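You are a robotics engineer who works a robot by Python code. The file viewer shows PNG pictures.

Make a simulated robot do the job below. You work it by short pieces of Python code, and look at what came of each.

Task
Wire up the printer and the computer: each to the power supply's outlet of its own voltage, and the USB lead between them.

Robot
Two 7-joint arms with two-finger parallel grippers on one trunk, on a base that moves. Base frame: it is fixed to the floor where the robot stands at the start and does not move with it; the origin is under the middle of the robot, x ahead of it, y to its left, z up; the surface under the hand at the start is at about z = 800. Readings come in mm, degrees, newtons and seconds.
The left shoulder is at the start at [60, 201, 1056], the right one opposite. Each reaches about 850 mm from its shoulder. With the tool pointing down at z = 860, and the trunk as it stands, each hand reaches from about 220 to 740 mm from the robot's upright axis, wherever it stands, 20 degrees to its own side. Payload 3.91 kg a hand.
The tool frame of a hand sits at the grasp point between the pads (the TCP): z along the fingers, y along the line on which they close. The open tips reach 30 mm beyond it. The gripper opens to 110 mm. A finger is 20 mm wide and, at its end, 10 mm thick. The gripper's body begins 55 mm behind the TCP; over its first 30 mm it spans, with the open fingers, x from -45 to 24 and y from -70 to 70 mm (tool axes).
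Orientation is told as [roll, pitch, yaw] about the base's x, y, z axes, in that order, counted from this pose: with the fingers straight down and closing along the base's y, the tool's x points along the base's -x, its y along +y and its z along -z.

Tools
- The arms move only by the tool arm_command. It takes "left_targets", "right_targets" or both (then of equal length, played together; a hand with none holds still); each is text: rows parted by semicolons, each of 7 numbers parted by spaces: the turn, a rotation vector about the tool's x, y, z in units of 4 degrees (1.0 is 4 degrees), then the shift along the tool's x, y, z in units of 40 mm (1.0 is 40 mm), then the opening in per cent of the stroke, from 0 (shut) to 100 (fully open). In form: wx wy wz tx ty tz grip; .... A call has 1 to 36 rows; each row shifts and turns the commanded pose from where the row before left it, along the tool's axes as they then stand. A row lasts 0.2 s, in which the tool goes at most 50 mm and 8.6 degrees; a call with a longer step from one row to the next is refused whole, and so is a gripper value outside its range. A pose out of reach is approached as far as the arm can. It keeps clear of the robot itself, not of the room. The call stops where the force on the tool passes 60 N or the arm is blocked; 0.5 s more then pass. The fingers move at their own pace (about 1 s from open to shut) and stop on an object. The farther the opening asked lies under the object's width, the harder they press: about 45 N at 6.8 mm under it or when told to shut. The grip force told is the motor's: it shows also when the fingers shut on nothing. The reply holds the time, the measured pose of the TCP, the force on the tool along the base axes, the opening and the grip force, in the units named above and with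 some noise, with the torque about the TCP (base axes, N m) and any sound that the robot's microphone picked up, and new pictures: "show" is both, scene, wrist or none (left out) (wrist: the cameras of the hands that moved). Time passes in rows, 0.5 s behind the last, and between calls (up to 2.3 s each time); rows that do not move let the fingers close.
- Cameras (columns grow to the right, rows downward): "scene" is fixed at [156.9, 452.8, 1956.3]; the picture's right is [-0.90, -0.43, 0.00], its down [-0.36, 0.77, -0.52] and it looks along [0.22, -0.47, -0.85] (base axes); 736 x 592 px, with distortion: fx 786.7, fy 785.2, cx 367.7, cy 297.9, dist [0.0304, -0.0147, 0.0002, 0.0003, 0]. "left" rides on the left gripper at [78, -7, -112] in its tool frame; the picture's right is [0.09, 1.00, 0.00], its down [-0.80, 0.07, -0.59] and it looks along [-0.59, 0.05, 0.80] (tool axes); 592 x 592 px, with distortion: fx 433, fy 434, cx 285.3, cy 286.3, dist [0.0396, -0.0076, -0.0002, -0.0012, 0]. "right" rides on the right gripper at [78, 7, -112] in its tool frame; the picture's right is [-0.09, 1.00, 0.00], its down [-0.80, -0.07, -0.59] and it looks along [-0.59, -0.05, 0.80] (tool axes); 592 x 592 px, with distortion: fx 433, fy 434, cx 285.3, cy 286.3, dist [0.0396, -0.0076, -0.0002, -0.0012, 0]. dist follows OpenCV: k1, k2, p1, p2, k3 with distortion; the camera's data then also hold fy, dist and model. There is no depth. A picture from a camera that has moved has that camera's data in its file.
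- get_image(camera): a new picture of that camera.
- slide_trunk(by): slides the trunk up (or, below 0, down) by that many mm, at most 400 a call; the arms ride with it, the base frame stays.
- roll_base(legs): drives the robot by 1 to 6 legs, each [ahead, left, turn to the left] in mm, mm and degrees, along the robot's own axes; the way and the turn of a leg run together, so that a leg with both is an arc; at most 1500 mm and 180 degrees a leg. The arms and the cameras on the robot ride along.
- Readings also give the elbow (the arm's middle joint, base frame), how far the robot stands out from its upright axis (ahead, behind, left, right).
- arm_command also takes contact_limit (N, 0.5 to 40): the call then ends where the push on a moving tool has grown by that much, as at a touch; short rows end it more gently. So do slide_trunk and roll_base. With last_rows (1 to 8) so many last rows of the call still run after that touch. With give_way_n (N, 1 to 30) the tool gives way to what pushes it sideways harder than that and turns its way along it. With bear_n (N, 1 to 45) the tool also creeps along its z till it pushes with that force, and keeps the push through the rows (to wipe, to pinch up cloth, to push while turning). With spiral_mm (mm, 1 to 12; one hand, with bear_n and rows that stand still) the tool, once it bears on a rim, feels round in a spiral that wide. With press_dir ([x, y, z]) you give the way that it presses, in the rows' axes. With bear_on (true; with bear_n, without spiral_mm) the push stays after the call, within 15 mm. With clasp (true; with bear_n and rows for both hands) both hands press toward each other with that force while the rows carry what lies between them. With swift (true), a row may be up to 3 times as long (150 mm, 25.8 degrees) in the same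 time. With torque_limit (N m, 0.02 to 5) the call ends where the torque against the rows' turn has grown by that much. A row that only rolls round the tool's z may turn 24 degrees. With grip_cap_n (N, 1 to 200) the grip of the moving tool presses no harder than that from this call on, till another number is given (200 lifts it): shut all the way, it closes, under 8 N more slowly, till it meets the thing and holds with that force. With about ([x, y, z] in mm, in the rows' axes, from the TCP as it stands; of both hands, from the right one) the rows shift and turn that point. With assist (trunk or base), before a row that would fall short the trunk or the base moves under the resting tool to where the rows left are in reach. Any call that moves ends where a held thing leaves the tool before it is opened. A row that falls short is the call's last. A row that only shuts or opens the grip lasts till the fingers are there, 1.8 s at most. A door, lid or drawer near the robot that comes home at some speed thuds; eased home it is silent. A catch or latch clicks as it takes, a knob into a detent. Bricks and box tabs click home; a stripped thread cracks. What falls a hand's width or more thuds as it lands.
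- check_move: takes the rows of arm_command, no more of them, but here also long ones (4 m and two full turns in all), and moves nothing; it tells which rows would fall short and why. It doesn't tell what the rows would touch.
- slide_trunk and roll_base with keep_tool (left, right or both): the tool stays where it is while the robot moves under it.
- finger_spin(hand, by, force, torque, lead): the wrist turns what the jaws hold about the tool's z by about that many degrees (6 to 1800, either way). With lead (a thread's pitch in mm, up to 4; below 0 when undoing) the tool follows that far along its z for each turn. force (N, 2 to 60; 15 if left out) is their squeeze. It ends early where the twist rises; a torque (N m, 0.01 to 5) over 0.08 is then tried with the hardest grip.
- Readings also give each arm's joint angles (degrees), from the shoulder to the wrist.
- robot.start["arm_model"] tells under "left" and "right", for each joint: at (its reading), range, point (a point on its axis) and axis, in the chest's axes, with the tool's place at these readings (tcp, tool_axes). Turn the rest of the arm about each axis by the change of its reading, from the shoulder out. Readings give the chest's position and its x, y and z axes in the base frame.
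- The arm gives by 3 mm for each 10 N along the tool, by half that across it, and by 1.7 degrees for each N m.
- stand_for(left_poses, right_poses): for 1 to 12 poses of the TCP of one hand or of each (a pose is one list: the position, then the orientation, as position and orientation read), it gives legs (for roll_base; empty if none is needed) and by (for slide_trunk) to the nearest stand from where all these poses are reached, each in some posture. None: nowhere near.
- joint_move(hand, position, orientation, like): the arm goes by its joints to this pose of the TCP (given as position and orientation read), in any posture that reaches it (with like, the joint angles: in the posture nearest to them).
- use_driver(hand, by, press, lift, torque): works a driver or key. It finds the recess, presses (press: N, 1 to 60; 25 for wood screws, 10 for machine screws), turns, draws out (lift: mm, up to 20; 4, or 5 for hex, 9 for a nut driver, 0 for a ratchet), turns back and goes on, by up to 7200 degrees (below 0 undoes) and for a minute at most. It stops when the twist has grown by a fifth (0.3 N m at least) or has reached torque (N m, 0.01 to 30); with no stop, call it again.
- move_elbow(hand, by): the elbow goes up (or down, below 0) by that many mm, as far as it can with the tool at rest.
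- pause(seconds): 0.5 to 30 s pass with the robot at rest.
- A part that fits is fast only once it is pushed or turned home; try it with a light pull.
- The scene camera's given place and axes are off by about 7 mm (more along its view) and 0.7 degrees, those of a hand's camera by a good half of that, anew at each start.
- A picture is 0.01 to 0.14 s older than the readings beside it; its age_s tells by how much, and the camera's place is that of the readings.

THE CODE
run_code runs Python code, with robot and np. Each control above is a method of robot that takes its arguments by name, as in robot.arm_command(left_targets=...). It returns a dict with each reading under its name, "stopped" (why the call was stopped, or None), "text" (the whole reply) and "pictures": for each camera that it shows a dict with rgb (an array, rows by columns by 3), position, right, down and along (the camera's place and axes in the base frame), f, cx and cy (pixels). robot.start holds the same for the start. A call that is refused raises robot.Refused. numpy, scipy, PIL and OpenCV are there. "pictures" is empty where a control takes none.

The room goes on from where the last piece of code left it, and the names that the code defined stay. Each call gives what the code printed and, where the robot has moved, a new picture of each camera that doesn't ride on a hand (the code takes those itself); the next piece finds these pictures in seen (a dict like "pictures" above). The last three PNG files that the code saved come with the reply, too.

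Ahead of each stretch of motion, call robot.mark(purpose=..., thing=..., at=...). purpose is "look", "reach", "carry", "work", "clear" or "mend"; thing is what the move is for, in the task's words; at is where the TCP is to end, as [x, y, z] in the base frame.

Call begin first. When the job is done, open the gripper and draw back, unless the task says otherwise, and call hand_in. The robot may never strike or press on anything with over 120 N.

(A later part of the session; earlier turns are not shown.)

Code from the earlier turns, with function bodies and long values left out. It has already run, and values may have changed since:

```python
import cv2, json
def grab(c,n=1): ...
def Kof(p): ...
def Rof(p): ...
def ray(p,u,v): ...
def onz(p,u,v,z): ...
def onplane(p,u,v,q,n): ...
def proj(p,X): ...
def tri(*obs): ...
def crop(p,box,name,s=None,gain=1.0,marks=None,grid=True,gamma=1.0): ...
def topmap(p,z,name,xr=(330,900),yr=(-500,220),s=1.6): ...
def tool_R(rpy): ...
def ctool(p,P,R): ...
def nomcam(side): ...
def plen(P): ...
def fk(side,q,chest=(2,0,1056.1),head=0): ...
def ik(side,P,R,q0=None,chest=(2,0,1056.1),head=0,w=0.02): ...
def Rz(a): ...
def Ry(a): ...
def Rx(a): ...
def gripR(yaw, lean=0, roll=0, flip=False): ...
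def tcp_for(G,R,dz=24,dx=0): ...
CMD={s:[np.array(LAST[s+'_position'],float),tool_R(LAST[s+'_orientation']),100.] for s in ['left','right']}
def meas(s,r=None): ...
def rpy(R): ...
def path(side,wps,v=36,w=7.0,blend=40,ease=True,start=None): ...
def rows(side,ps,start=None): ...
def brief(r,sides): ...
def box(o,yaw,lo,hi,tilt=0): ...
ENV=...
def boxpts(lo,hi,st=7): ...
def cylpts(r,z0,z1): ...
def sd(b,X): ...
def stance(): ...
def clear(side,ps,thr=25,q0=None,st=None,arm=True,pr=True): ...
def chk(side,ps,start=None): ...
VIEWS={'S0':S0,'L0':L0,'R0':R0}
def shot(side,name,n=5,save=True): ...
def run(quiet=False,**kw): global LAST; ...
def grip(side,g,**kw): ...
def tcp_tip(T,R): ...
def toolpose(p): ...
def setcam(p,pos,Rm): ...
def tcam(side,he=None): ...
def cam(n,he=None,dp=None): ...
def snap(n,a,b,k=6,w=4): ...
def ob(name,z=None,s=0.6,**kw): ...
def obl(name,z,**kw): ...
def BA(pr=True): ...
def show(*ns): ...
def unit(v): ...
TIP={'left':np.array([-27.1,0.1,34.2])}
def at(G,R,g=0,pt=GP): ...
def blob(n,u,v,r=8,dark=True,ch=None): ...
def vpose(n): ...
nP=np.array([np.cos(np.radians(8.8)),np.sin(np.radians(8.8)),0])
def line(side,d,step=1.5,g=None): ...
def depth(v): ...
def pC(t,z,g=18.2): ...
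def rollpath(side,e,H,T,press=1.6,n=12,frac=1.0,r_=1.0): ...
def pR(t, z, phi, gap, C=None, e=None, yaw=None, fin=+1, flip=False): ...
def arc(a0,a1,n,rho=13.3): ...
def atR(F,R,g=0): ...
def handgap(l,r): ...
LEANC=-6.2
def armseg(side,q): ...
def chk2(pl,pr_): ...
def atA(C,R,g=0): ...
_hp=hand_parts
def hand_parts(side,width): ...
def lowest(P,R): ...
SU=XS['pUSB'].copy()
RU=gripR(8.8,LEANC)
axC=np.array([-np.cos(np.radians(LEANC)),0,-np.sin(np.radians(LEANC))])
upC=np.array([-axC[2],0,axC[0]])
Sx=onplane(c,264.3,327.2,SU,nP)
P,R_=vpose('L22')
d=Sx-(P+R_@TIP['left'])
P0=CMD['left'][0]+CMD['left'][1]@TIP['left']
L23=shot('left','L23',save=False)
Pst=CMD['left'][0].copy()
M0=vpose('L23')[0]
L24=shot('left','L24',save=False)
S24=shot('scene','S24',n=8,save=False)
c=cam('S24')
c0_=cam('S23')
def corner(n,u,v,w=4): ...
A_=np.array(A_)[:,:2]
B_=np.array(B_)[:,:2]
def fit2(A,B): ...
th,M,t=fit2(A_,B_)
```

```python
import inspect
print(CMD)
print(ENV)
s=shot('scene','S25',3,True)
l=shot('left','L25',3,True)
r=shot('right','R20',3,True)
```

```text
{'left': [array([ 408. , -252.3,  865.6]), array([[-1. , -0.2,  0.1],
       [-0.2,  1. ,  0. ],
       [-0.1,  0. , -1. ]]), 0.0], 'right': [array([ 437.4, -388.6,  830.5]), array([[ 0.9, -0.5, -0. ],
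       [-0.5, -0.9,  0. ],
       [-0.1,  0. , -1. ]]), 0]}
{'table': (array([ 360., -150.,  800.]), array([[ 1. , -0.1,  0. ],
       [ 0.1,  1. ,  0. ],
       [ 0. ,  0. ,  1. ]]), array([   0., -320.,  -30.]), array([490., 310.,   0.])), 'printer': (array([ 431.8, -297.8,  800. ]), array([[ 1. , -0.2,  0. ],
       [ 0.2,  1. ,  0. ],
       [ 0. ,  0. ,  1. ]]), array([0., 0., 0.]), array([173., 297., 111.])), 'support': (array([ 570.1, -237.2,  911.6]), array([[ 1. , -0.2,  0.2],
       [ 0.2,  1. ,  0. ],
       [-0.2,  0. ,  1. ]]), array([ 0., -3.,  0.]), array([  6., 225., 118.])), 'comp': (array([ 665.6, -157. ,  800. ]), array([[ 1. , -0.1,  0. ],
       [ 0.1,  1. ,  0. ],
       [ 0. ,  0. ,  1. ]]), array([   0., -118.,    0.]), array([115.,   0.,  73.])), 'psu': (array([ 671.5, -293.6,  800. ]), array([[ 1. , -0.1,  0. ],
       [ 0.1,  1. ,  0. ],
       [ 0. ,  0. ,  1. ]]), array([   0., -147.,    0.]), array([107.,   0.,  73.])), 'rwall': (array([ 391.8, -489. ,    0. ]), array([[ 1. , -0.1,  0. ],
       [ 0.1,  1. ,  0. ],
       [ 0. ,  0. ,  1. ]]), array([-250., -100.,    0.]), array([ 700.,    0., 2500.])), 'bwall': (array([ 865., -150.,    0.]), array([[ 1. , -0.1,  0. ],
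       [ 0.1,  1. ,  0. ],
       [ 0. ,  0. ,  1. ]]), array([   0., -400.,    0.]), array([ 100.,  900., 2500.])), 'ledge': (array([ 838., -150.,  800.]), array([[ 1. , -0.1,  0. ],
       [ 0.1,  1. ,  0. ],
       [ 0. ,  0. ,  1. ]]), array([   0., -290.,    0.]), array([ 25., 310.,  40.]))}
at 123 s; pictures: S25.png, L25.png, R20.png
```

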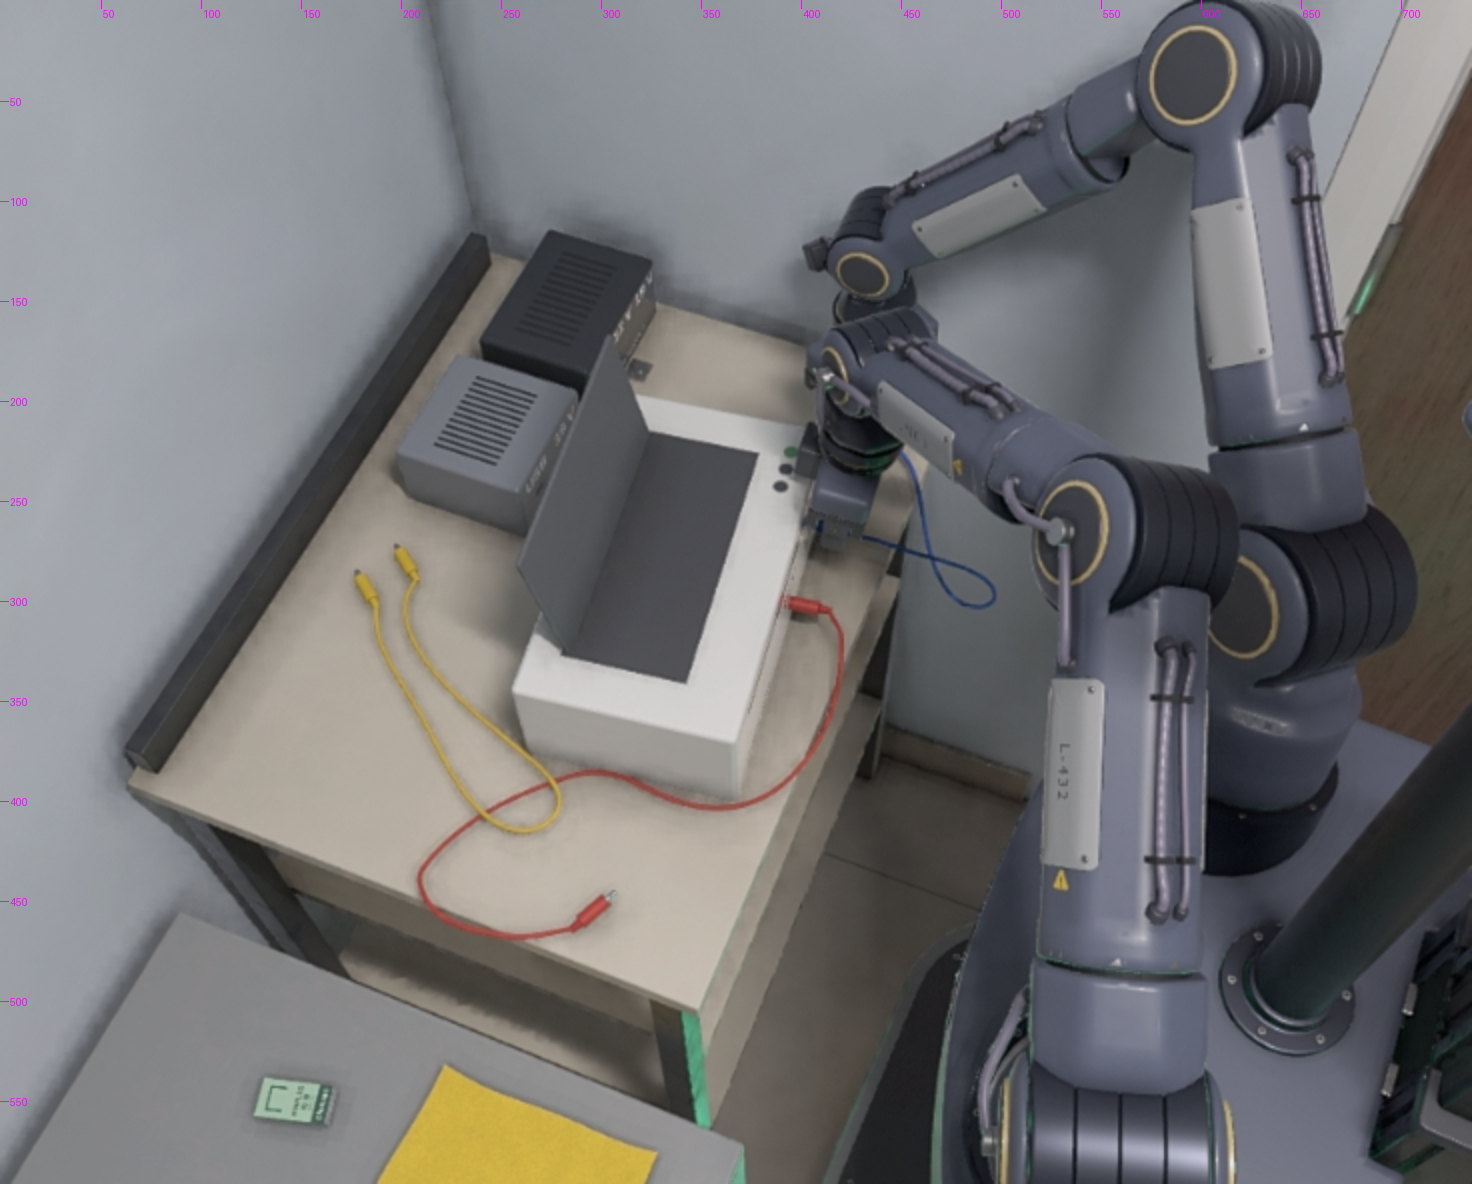

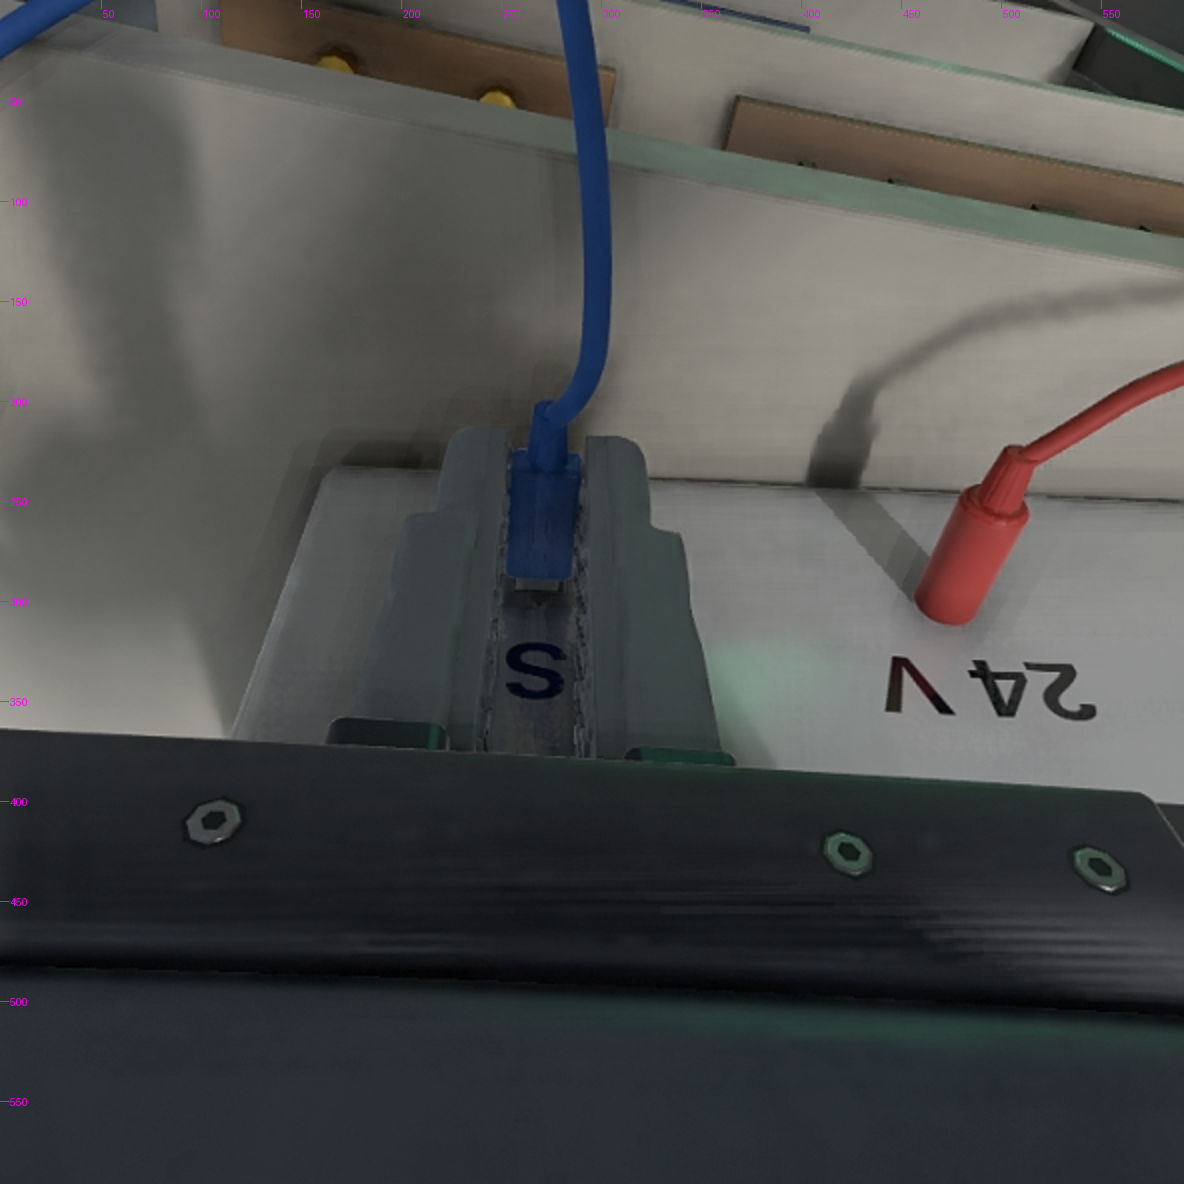

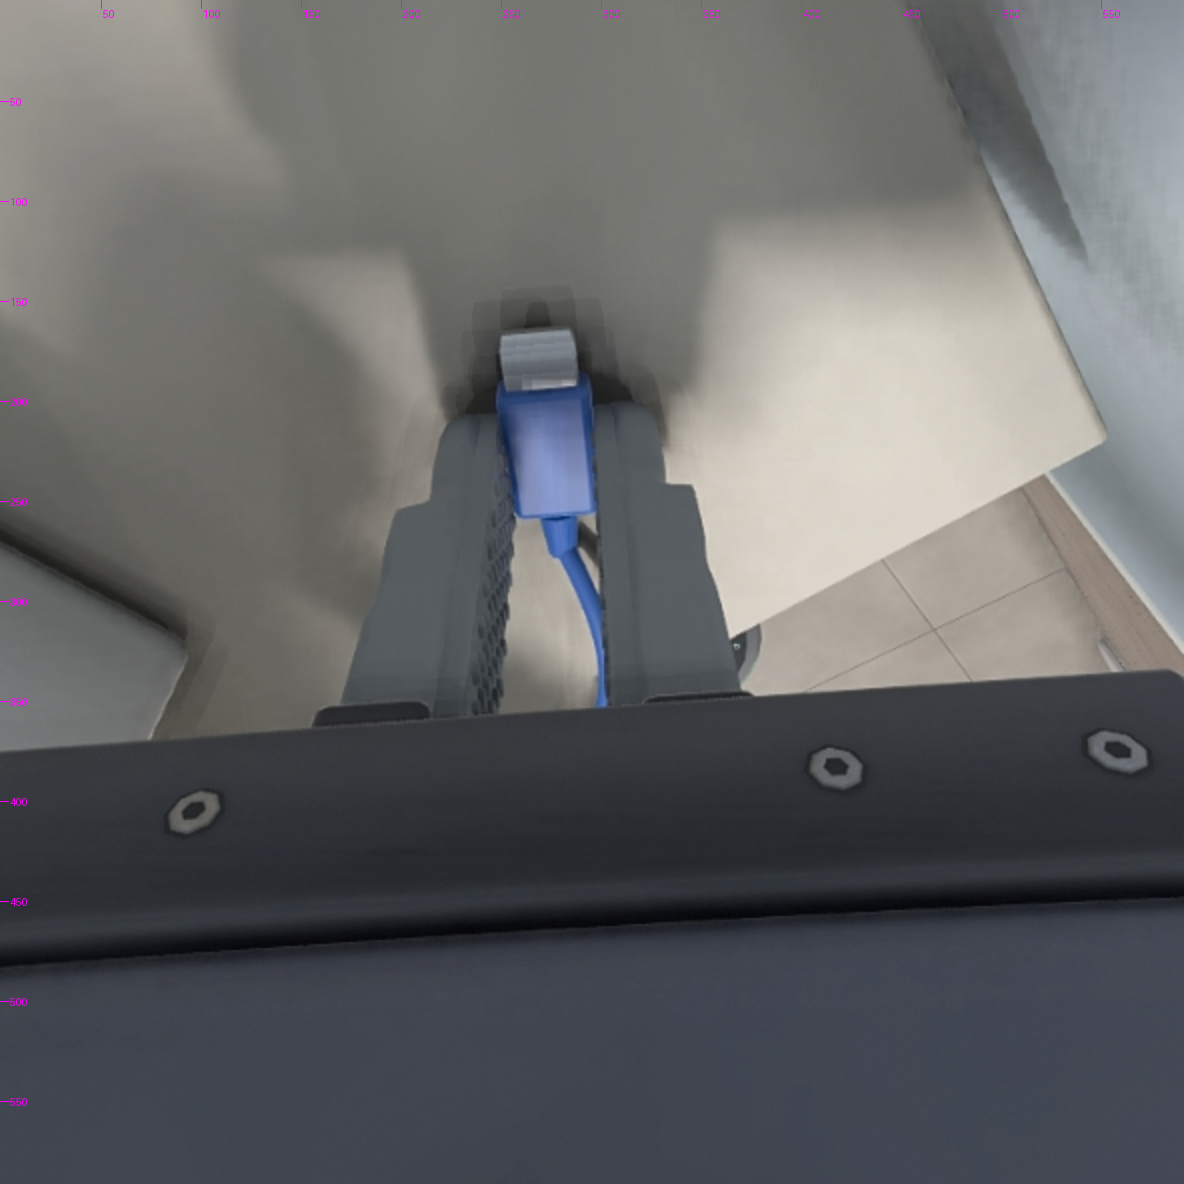

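```python
np.set_printoptions(precision=2,suppress=True,linewidth=160)
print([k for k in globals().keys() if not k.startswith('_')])
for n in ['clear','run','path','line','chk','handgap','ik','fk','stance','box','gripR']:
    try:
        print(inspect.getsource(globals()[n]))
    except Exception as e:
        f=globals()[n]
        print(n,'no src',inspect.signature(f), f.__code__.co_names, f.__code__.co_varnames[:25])
crop(l,(225,240,315,360),'a.png',gamma=0.6)
```

```text
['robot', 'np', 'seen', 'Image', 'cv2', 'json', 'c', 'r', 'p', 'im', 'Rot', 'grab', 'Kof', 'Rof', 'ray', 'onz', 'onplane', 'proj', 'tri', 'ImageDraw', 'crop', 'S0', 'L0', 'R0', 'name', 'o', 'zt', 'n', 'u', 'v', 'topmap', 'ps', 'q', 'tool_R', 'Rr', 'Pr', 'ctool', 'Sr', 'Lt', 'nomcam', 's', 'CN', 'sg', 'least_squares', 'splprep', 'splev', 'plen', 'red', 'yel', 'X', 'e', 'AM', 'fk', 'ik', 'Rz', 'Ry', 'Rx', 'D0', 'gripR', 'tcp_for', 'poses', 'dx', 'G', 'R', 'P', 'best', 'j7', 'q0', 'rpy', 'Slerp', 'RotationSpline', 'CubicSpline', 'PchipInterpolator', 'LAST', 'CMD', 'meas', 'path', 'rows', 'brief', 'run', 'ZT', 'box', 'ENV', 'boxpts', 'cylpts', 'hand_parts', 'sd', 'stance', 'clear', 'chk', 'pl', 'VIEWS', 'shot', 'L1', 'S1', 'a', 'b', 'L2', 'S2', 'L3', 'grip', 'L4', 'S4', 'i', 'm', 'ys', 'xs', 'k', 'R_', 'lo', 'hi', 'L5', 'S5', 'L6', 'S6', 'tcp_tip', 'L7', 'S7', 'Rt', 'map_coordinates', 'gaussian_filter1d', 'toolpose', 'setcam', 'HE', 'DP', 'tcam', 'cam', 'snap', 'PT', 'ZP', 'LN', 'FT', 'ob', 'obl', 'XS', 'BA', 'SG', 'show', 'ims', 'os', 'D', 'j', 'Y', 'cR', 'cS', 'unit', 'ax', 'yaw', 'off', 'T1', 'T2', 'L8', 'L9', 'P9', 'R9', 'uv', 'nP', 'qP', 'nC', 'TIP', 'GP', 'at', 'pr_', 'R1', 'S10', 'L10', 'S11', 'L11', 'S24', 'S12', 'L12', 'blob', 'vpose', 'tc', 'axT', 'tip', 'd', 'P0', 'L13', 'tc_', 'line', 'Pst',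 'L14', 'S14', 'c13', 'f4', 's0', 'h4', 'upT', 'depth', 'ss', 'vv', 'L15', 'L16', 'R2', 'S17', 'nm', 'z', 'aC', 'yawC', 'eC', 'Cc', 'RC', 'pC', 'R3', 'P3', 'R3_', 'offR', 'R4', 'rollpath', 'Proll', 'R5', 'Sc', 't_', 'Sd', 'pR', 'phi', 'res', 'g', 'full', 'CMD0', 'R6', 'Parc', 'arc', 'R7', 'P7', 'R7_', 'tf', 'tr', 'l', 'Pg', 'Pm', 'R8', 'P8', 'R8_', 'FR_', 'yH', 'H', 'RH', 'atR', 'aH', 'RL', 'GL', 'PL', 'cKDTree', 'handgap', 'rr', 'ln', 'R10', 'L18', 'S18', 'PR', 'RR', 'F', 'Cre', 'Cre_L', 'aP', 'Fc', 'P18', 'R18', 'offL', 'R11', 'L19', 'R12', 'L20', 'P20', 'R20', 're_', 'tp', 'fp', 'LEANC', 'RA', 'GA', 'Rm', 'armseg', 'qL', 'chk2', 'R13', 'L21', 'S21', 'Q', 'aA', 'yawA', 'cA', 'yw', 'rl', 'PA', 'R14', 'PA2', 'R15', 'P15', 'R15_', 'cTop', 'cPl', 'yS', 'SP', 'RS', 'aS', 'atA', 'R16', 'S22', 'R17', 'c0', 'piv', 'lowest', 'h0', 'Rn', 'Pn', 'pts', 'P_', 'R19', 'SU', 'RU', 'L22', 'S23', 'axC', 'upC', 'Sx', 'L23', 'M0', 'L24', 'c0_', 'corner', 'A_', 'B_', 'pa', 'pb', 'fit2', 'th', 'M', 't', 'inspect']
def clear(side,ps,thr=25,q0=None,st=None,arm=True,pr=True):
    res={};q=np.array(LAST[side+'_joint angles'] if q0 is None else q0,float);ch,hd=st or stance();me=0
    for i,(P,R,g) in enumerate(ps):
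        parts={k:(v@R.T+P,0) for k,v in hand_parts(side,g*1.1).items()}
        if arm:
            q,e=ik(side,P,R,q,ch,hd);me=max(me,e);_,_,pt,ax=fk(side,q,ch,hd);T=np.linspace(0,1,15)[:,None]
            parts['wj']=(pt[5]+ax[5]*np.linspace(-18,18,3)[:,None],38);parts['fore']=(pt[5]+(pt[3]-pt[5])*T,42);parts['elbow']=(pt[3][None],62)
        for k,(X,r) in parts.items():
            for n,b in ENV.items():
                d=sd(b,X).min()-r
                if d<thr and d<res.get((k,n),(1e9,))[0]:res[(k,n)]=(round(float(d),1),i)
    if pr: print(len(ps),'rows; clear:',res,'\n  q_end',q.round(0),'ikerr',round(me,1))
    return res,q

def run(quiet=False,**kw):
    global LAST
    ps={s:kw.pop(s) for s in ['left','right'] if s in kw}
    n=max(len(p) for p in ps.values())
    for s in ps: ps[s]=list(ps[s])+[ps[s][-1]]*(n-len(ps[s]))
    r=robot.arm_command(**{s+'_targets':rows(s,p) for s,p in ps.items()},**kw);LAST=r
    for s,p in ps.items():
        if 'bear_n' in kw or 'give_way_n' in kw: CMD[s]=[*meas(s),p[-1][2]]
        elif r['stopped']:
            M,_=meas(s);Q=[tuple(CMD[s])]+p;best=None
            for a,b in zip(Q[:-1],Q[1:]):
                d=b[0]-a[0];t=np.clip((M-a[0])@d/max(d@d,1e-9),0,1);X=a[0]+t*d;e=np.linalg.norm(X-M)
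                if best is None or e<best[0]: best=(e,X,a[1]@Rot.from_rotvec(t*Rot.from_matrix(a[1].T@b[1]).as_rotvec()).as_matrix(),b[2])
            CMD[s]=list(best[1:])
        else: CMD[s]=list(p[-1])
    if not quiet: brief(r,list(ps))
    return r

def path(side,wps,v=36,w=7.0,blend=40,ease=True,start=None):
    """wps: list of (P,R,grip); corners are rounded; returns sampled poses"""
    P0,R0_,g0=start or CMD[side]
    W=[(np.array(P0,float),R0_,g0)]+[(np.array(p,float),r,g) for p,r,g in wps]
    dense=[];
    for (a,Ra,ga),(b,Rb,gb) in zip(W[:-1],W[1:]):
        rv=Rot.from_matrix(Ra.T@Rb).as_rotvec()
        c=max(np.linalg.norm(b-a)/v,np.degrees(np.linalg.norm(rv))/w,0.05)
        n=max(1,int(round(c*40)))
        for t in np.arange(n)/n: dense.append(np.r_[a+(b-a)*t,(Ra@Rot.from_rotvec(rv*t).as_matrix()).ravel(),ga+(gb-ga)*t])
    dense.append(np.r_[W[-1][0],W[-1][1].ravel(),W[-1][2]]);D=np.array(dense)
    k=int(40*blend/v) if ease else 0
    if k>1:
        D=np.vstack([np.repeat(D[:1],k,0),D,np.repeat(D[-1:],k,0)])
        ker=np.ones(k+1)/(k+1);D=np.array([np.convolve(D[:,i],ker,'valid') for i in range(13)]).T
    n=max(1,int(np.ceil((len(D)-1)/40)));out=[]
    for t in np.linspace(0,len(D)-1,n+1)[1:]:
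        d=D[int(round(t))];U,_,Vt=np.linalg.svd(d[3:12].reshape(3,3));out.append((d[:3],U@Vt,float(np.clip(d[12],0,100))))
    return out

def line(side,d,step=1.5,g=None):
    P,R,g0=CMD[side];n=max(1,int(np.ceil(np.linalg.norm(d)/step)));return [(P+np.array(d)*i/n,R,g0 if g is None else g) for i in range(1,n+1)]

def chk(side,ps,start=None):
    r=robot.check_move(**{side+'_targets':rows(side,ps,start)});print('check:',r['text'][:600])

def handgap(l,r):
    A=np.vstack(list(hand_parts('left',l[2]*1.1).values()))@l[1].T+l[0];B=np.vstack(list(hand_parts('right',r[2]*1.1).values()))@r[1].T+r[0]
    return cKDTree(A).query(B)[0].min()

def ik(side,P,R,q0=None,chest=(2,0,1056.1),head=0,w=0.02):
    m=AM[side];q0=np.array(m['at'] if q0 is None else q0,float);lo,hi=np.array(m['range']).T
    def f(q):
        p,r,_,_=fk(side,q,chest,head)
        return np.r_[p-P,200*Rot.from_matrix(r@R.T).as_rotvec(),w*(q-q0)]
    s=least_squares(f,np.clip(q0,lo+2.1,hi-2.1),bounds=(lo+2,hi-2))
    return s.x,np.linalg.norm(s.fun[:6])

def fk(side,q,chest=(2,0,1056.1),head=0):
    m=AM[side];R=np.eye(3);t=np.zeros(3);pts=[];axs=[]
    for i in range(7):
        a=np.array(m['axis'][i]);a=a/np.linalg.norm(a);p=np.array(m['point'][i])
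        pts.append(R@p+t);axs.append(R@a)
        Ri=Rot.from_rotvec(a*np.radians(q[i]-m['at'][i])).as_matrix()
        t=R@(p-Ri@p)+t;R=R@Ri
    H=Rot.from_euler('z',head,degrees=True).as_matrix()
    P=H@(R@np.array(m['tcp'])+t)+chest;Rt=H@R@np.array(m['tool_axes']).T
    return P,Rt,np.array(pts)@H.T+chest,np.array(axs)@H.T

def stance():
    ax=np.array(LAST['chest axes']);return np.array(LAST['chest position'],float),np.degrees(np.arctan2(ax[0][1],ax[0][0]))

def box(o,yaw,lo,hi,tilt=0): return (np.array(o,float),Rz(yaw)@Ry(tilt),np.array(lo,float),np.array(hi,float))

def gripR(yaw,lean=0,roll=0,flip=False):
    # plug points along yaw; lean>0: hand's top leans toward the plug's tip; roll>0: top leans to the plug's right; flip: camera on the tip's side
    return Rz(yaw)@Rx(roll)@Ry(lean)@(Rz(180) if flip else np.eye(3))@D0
at 123 s; pictures: a.png
```

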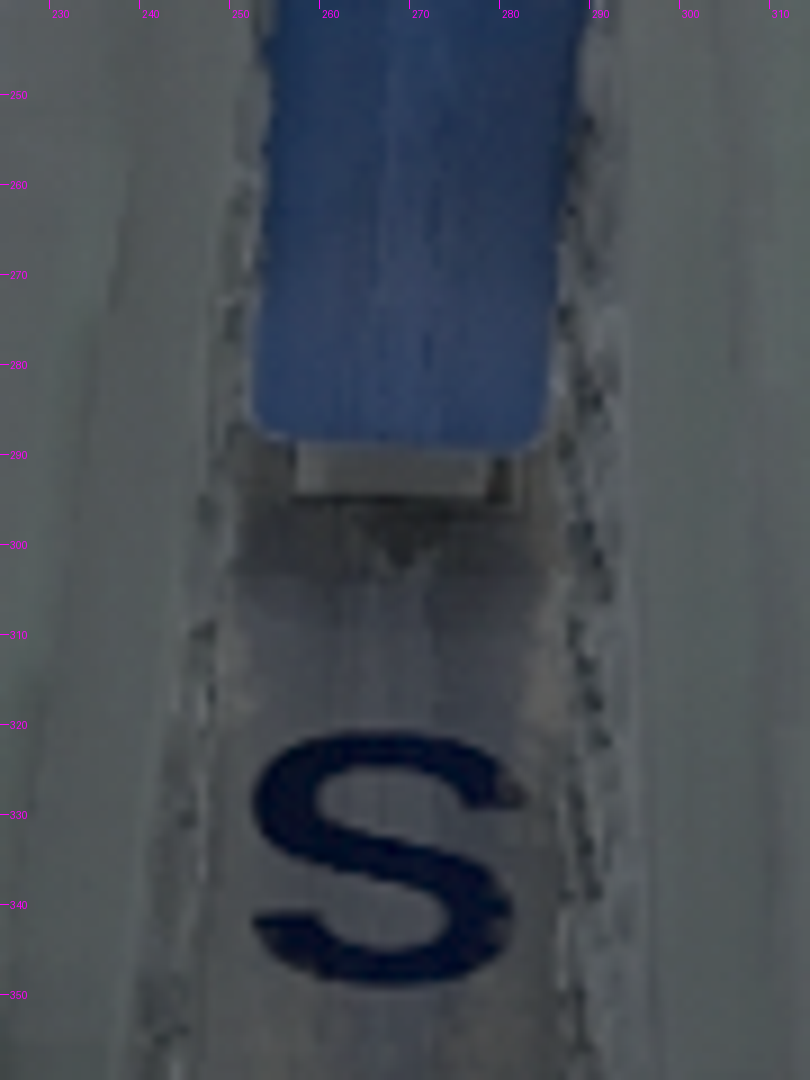

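```python
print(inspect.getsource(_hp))
import copy
ENV0=copy.deepcopy(ENV)
def shift_printer(th,c=(444,36,0),t=(0,0,0)):
    c=np.array(c,float)
    for k in ['printer','support']:
        o,R,lo,hi=ENV0[k];ENV[k]=(Rz(th)@(o-c)+c+np.array(t),Rz(th)@R,lo,hi)
shift_printer(1.6)
o,Rp,_,hi=ENV['printer'];BR=o+Rp@np.array([173,0,0]);print('BR',BR,'FR',o, 'support',ENV['support'][0])
for hd,ln,rl,dx,dy,z in [(10,8,8,22,-12,868),(5,8,10,22,-12,868),(0,6,10,22,-12,868),(10,3,12,22,-12,868)]:
    R=gripR(hd,ln,rl,True);G=BR+Rp@np.array([dx,dy,0]);G[2]=z-27
    P=at(G,R,pt=np.array([0,0,27.]))[0]
    ps=path('right',[(np.array([480,-385,870.]),gripR(-22,3,0,True),0),(np.array([620,-335,870.]),R,0),(P,R,0)])
    print(hd,ln,rl,P);clear('right',[(p,r,13.4) for p,r,g in ps])
crop(cam('S25'),(220,130,420,280),'a.png',marks=[proj(cam('S25'),BR+[0,0,111]),proj(cam('S25'),ENV['support'][0])])
```

```text
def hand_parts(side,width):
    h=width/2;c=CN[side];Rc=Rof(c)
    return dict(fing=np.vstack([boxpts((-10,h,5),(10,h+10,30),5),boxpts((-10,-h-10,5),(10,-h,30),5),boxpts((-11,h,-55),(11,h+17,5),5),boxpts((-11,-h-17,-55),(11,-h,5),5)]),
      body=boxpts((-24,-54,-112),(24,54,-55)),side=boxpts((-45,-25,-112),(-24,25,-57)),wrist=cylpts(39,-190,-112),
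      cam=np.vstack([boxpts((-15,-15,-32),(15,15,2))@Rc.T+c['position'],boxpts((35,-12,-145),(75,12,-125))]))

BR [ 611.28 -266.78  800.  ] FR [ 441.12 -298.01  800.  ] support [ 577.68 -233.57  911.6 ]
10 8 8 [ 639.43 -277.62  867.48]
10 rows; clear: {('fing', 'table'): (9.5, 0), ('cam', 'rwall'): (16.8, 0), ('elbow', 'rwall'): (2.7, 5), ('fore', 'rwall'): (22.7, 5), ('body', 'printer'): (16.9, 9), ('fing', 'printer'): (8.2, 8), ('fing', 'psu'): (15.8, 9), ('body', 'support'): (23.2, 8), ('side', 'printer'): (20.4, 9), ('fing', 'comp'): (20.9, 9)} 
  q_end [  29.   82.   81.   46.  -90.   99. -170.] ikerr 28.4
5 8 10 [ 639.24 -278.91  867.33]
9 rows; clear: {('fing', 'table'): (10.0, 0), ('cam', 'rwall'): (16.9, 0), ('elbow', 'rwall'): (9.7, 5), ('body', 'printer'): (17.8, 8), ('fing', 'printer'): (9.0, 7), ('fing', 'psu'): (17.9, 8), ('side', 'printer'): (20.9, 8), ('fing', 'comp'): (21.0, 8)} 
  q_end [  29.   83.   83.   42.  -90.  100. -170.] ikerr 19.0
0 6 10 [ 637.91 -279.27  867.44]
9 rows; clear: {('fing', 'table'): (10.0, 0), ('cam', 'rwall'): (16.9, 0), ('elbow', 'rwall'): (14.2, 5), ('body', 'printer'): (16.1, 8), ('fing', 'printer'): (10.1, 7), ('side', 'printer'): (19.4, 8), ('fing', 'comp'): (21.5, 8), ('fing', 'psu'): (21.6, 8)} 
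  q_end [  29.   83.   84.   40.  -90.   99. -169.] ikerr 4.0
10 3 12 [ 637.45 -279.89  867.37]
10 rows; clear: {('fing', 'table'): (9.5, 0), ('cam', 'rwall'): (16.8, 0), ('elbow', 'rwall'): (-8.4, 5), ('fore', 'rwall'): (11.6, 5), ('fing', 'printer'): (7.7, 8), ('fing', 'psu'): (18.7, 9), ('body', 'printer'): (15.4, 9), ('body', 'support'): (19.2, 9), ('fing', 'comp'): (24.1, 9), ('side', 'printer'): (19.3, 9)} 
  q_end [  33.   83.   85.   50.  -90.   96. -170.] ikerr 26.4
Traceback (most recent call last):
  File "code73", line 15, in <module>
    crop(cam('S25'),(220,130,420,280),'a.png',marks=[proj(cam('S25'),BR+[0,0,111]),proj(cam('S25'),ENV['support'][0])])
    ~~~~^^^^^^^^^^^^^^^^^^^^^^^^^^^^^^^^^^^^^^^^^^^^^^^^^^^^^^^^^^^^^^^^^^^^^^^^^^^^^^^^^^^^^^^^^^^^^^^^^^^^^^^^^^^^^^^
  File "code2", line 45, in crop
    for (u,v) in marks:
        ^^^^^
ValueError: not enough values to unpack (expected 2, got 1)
at 123 s; pictures: none, as the robot has not moved
```

```python
TIP['right']=np.array([24.3,0,25.6])
def hp_only(side,P,R,w,thr=25):
    res={}
    for k,v in hand_parts(side,w).items():
        X=v@R.T+P
        for n,b in ENV.items():
            d=sd(b,X).min()
            if d<thr: res[(k,n)]=round(float(d),1)
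    return res
for th in [1.6,0,-1.5]:
    shift_printer(th)
    RA_=gripR(3,3,0,True);S=np.array([667,-190,840.]);P=S-4*Rz(3)[:,0]-RA_@TIP['right']
    print(th,'USB',P,hp_only('right',P,RA_,14.7))
    for ln,rl in [(0,22),(5,22),(10,22),(0,35),(0,0),(10,0)]:
        R=gripR(3,ln,rl,False);S=np.array([670,-246,840.]);a=Rz(3)[:,0]
        Gc=S-(4+10.6+15)*a  # fingertip centre
        P=Gc-R@np.array([0,0,26.])
        print('   19V',ln,rl,P,hp_only('right',P,R,11.7))
shift_printer(1.6)
c=cam('S25')
crop(c,(220,130,420,280),'a.png',marks=[proj(c,BR+[0,0,111]).ravel(),proj(c,ENV['support'][0]).ravel()])
```

```text
1.6 USB [ 640.11 -191.41  866.84] {('fing', 'comp'): 16.0, ('body', 'printer'): 15.4, ('body', 'support'): 25.0, ('side', 'printer'): 15.1, ('side', 'support'): 7.7, ('wrist', 'support'): 10.8}
   19V 0 22 [ 640.95 -257.28  864.11] {('fing', 'printer'): 19.1, ('fing', 'comp'): 18.9, ('fing', 'psu'): 19.9, ('body', 'printer'): 8.3, ('body', 'support'): 19.8, ('body', 'psu'): 19.1}
   19V 5 22 [ 643.21 -257.12  864.02] {('fing', 'printer'): 20.2, ('fing', 'comp'): 15.3, ('fing', 'psu'): 16.0, ('body', 'printer'): 14.3, ('body', 'psu'): 16.5}
   19V 10 22 [ 645.45 -256.89  863.74] {('fing', 'printer'): 19.9, ('fing', 'comp'): 11.4, ('fing', 'psu'): 12.6, ('body', 'printer'): 21.0, ('body', 'psu'): 13.6}
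   19V 0 35 [ 641.22 -262.44  861.3 ] {('fing', 'printer'): 19.1, ('fing', 'comp'): 18.9, ('fing', 'psu'): 17.6, ('body', 'printer'): 11.7, ('body', 'psu'): 2.8, ('side', 'psu'): 20.7}
   19V 0 0 [ 640.44 -247.55  866.  ] {('fing', 'printer'): 19.1, ('fing', 'comp'): 18.9, ('body', 'printer'): 9.2, ('body', 'support'): 17.0, ('wrist', 'support'): 1.1, ('cam', 'support'): 4.6}
   19V 10 0 [ 644.95 -247.31  865.61] {('fing', 'printer'): 19.7, ('fing', 'comp'): 12.8, ('body', 'printer'): 21.7, ('cam', 'support'): -2.6}
0 USB [ 640.11 -191.41  866.84] {('fing', 'comp'): 16.0, ('body', 'printer'): 22.7, ('side', 'printer'): 15.9, ('side', 'support'): 15.3, ('wrist', 'support'): 17.8}
   19V 0 22 [ 640.95 -257.28  864.11] {('fing', 'comp'): 18.9, ('fing', 'psu'): 19.9, ('body', 'printer'): 13.8, ('body', 'psu'): 19.1}
   19V 5 22 [ 643.21 -257.12  864.02] {('fing', 'comp'): 15.3, ('fing', 'psu'): 16.0, ('body', 'printer'): 21.1, ('body', 'psu'): 16.5}
   19V 10 22 [ 645.45 -256.89  863.74] {('fing', 'comp'): 11.4, ('fing', 'psu'): 12.6, ('body', 'psu'): 13.6}
   19V 0 35 [ 641.22 -262.44  861.3 ] {('fing', 'comp'): 18.9, ('fing', 'psu'): 17.6, ('body', 'printer'): 15.4, ('body', 'psu'): 2.8, ('side', 'psu'): 20.7}
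   19V 0 0 [ 640.44 -247.55  866.  ] {('fing', 'comp'): 18.9, ('body', 'printer'): 15.2, ('body', 'support'): 24.4, ('wrist', 'support'): 6.0, ('cam', 'support'): 0.9}
   19V 10 0 [ 644.95 -247.31  865.61] {('fing', 'comp'): 12.8, ('cam', 'support'): -1.9}
-1.5 USB [ 640.11 -191.41  866.84] {('fing', 'comp'): 16.0, ('side', 'printer'): 19.3, ('side', 'support'): 22.3, ('wrist', 'support'): 24.4}
   19V 0 22 [ 640.95 -257.28  864.11] {('fing', 'comp'): 18.9, ('fing', 'psu'): 19.9, ('body', 'printer'): 21.7, ('body', 'psu'): 19.1}
   19V 5 22 [ 643.21 -257.12  864.02] {('fing', 'comp'): 15.3, ('fing', 'psu'): 16.0, ('body', 'psu'): 16.5}
   19V 10 22 [ 645.45 -256.89  863.74] {('fing', 'comp'): 11.4, ('fing', 'psu'): 12.6, ('body', 'psu'): 13.6}
   19V 0 35 [ 641.22 -262.44  861.3 ] {('fing', 'comp'): 18.9, ('fing', 'psu'): 17.6, ('body', 'printer'): 22.1, ('body', 'psu'): 2.8, ('side', 'psu'): 20.7}
   19V 0 0 [ 640.44 -247.55  866.  ] {('fing', 'comp'): 18.9, ('body', 'printer'): 22.8, ('wrist', 'support'): 12.0, ('cam', 'support'): -2.5}
   19V 10 0 [ 644.95 -247.31  865.61] {('fing', 'comp'): 12.8, ('cam', 'support'): -2.7}
at 123 s; pictures: a.png
```

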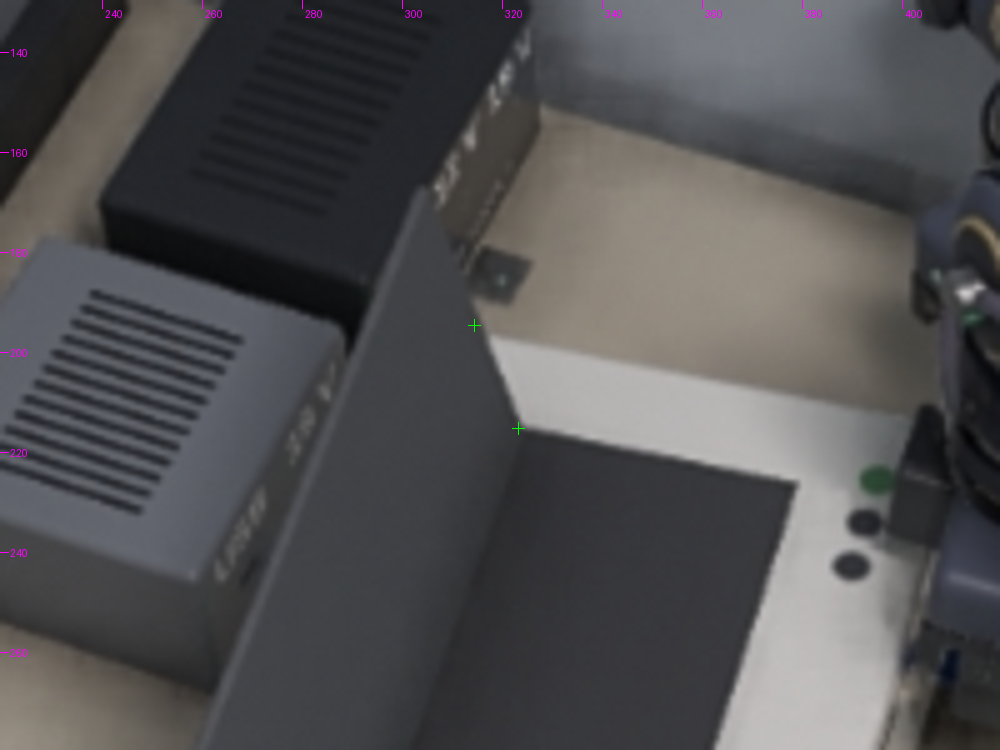

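```python
X=np.array([668,-216,810.])
for n,p in VIEWS.items():
    try:
        c=cam(n);uv=proj(c,X).ravel();z=(X-c['position'])@c['along']
        if z>0 and 0<uv[0]<p['rgb'].shape[1] and 0<uv[1]<p['rgb'].shape[0]: print(n,uv.round(),c['position'].round())
    except Exception as e: print(n,e)
```

```text
S0 [277. 240.] [ 159.  459. 1955.]
R0 [281. 313.] [ 327. -183. 1216.]
S1 [277. 240.] [ 159.  459. 1955.]
S2 [277. 240.] [ 159.  459. 1955.]
S4 [277. 240.] [ 159.  459. 1955.]
S5 [277. 240.] [ 159.  459. 1955.]
L6 [329. 418.] [ 587.  200. 1066.]
S6 [277. 240.] [ 159.  459. 1955.]
S7 [277. 240.] [ 159.  459. 1955.]
R1 [512. 295.] [ 369. -326. 1120.]
S10 [277. 240.] [ 159.  459. 1955.]
S11 [277. 240.] [ 159.  459. 1955.]
L11 [396. 449.] [269.  31. 957.]
S12 [277. 240.] [ 159.  459. 1955.]
L12 [165. 439.] [ 252. -198.  944.]
L13 [161. 424.] [ 270. -193.  951.]
L14 [156. 421.] [ 285. -191.  952.]
S14 [277. 240.] [ 159.  459. 1955.]
L15 [156. 420.] [ 289. -191.  952.]
L16 [157. 417.] [ 285. -191.  950.]
R2 [107. 387.] [ 405. -417. 1060.]
S17 [277. 240.] [ 159.  459. 1955.]
R3 [ 86. 178.] [ 495. -432.  969.]
R10 [168. 483.] [ 319. -313. 1028.]
L18 [317. 374.] [ 276. -112. 1094.]
S18 [277. 240.] [ 159.  459. 1955.]
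R11 [168. 483.] [ 319. -313. 1028.]
L19 [319. 413.] [ 278. -138. 1052.]
R12 [178. 431.] [ 324. -353. 1055.]
L20 [319. 411.] [ 278. -138. 1053.]
L21 [234. 352.] [ 274.  -72. 1064.]
S21 [277. 240.] [ 159.  459. 1955.]
S22 [277. 240.] [ 159.  459. 1955.]
L22 [245. 491.] [ 287. -272.  963.]
S23 [277. 240.] [ 159.  459. 1955.]
L23 [246. 483.] [ 303. -271.  964.]
L24 [248. 478.] [ 318. -269.  964.]
S24 [277. 240.] [ 159.  459. 1955.]
S25 [277. 240.] [ 159.  459. 1955.]
L25 [248. 478.] [ 318. -269.  964.]
at 123 s; pictures: none, as the robot has not moved
```

```python
crop(VIEWS['R1'],(380,150,592,380),'a.png',gamma=0.6)
crop(VIEWS['R2'],(0,220,260,480),'b.png',gamma=0.6)
crop(VIEWS['L6'],(200,290,420,450),'c.png',gamma=0.6)
```

```text
at 123 s; pictures: a.png, b.png, c.png
```

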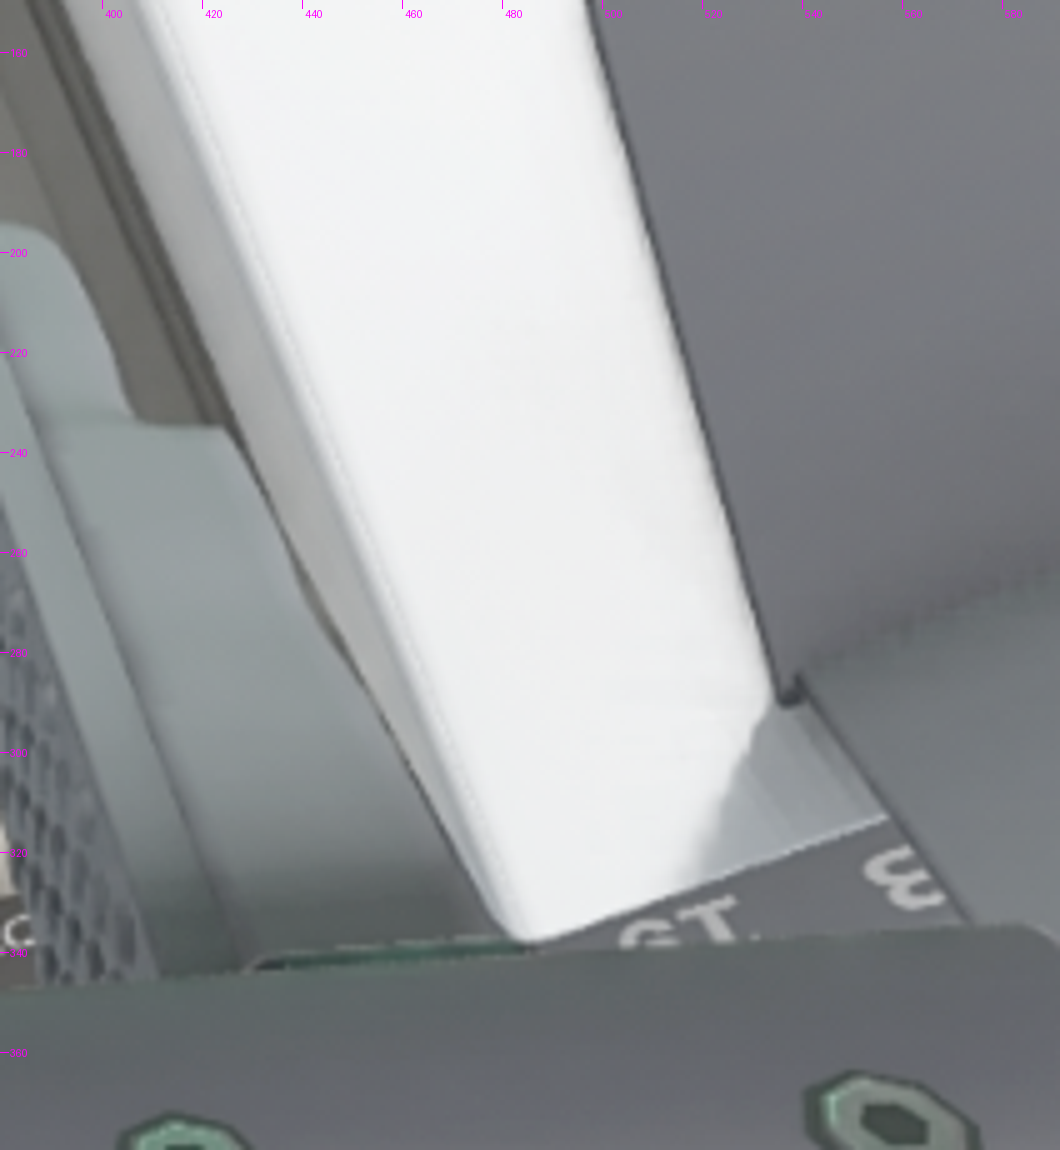

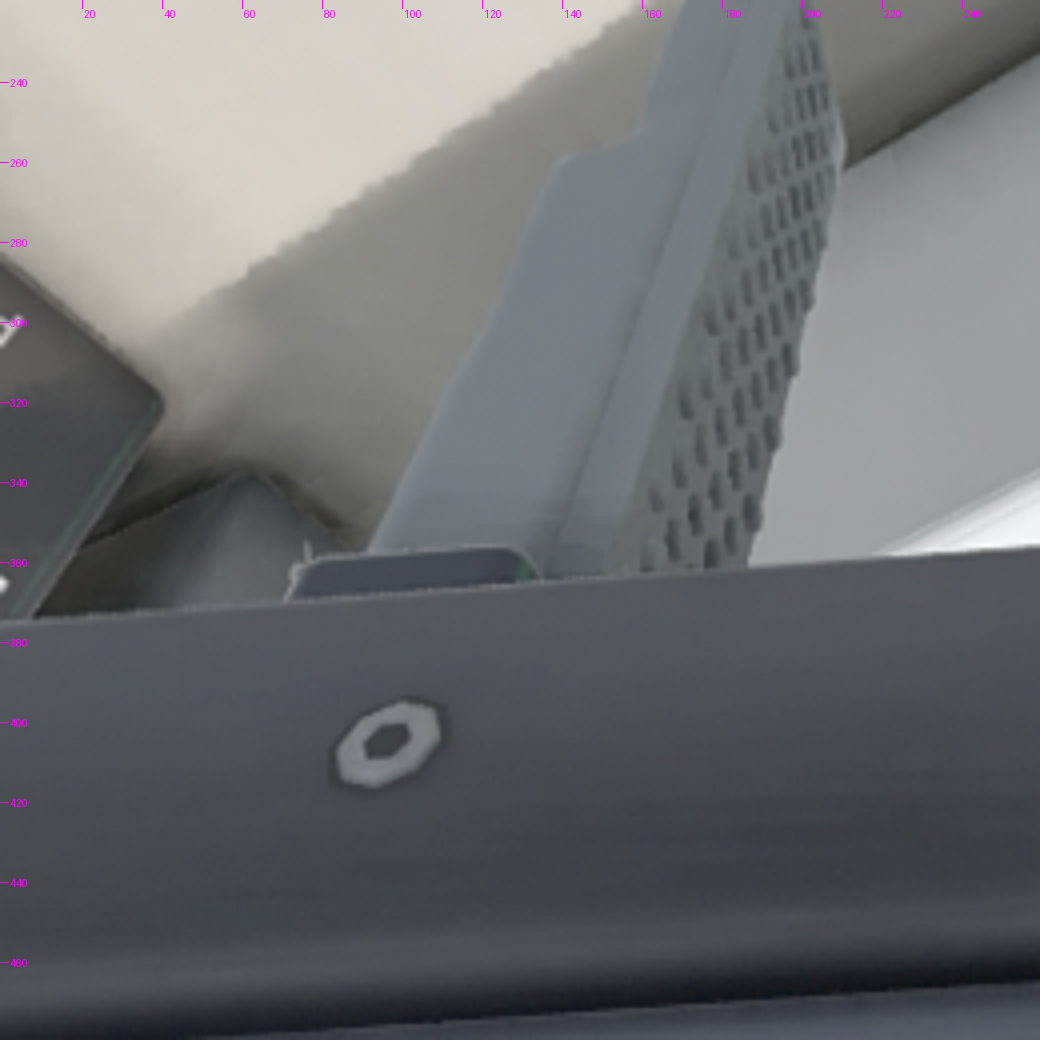

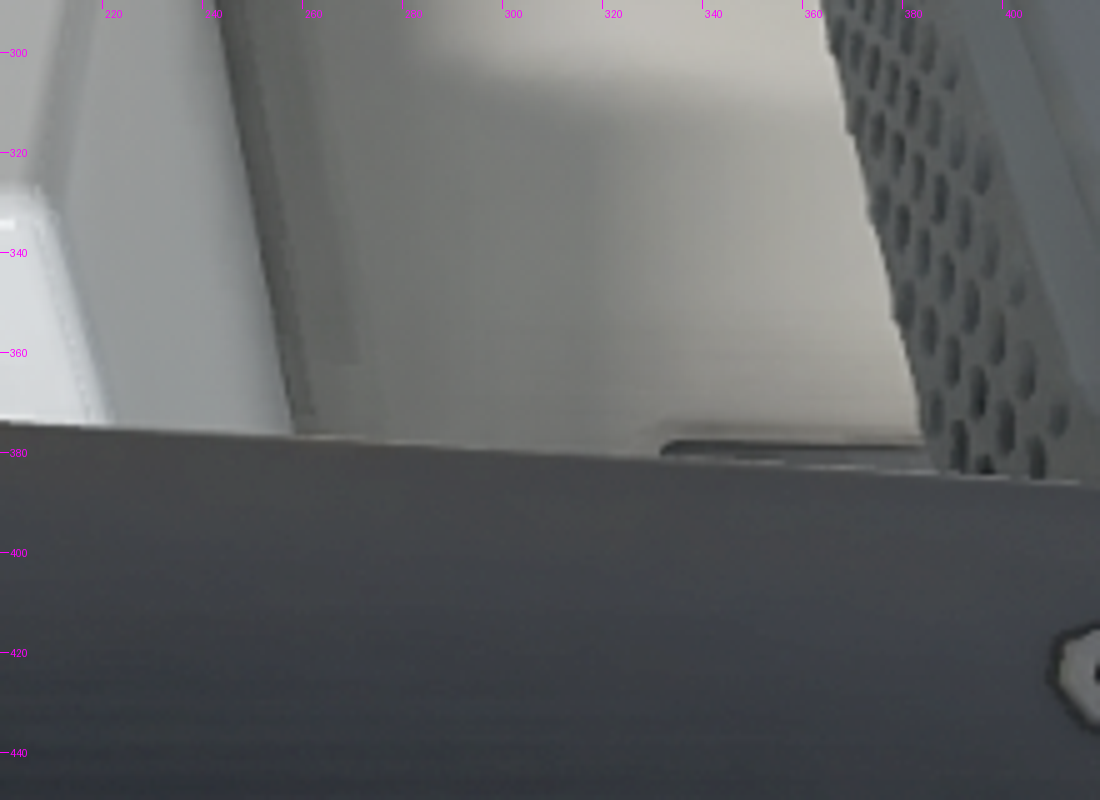

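```python
shift_printer(1.6)
def pf(dx,dy,z): 
    X=BR+Rp@np.array([dx,dy,0.]);X[2]=z;return X
for hd in [-6,-3,0]:
    RB=gripR(hd,3,0,True)
    ps=path('right',[(np.array([452,-385,868.]),gripR(-28,3,0,True),0),(pf(-60,-62,872),gripR(-14,3,0,True),0),(pf(22,-44,872),RB,0),(pf(19,-14,872),RB,0)],v=30,blend=25)
    print(hd,ps[-1][0]);clear('right',[(p,r,13.4) for p,r,g in ps])
    print(' gap',min(handgap((CMD['left'][0],CMD['left'][1],10.4),(p,r,13.4)) for p,r,g in ps))
    chk('right',ps)
```

```text
-6 [ 632.5  -277.12  872.  ]
10 rows; clear: {('fing', 'table'): (16.3, 0), ('cam', 'rwall'): (16.2, 0), ('elbow', 'rwall'): (22.4, 0), ('body', 'printer'): (14.1, 6), ('fing', 'printer'): (10.6, 9), ('side', 'printer'): (19.3, 9), ('fing', 'comp'): (20.7, 8), ('fing', 'psu'): (23.1, 8), ('body', 'support'): (18.7, 9), ('side', 'support'): (14.1, 9), ('wrist', 'support'): (19.5, 9)} 
  q_end [  15.   64.   23.   50.  -42.   75. -164.] ikerr 0.0
 gap 26.233650560723408
check: every row is in reach
-3 [ 632.5  -277.12  872.  ]
10 rows; clear: {('fing', 'table'): (16.3, 0), ('cam', 'rwall'): (16.2, 0), ('elbow', 'rwall'): (22.4, 0), ('body', 'printer'): (14.0, 6), ('fing', 'printer'): (10.3, 9), ('body', 'support'): (16.5, 9), ('side', 'printer'): (19.2, 9), ('fing', 'comp'): (21.9, 8), ('fing', 'psu'): (23.6, 8), ('side', 'support'): (15.7, 9), ('wrist', 'support'): (19.4, 9)} 
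  q_end [  16.   64.   24.   50.  -43.   75. -167.] ikerr 0.0
 gap 26.233650560723408
check: every row is in reach
0 [ 632.5  -277.12  872.  ]
10 rows; clear: {('fing', 'table'): (16.3, 0), ('cam', 'rwall'): (16.2, 0), ('elbow', 'rwall'): (22.4, 0), ('body', 'printer'): (13.9, 6), ('fing', 'printer'): (9.9, 9), ('body', 'support'): (14.3, 9), ('side', 'printer'): (19.2, 9), ('fing', 'comp'): (23.1, 8), ('fing', 'psu'): (23.5, 8), ('side', 'support'): (17.6, 9), ('wrist', 'support'): (19.7, 9)} 
  q_end [  19.   65.   32.   50.  -51.   78. -167.] ikerr 0.0
 gap 26.233650560723408
check: every row is in reach
at 123 s; pictures: scene
```

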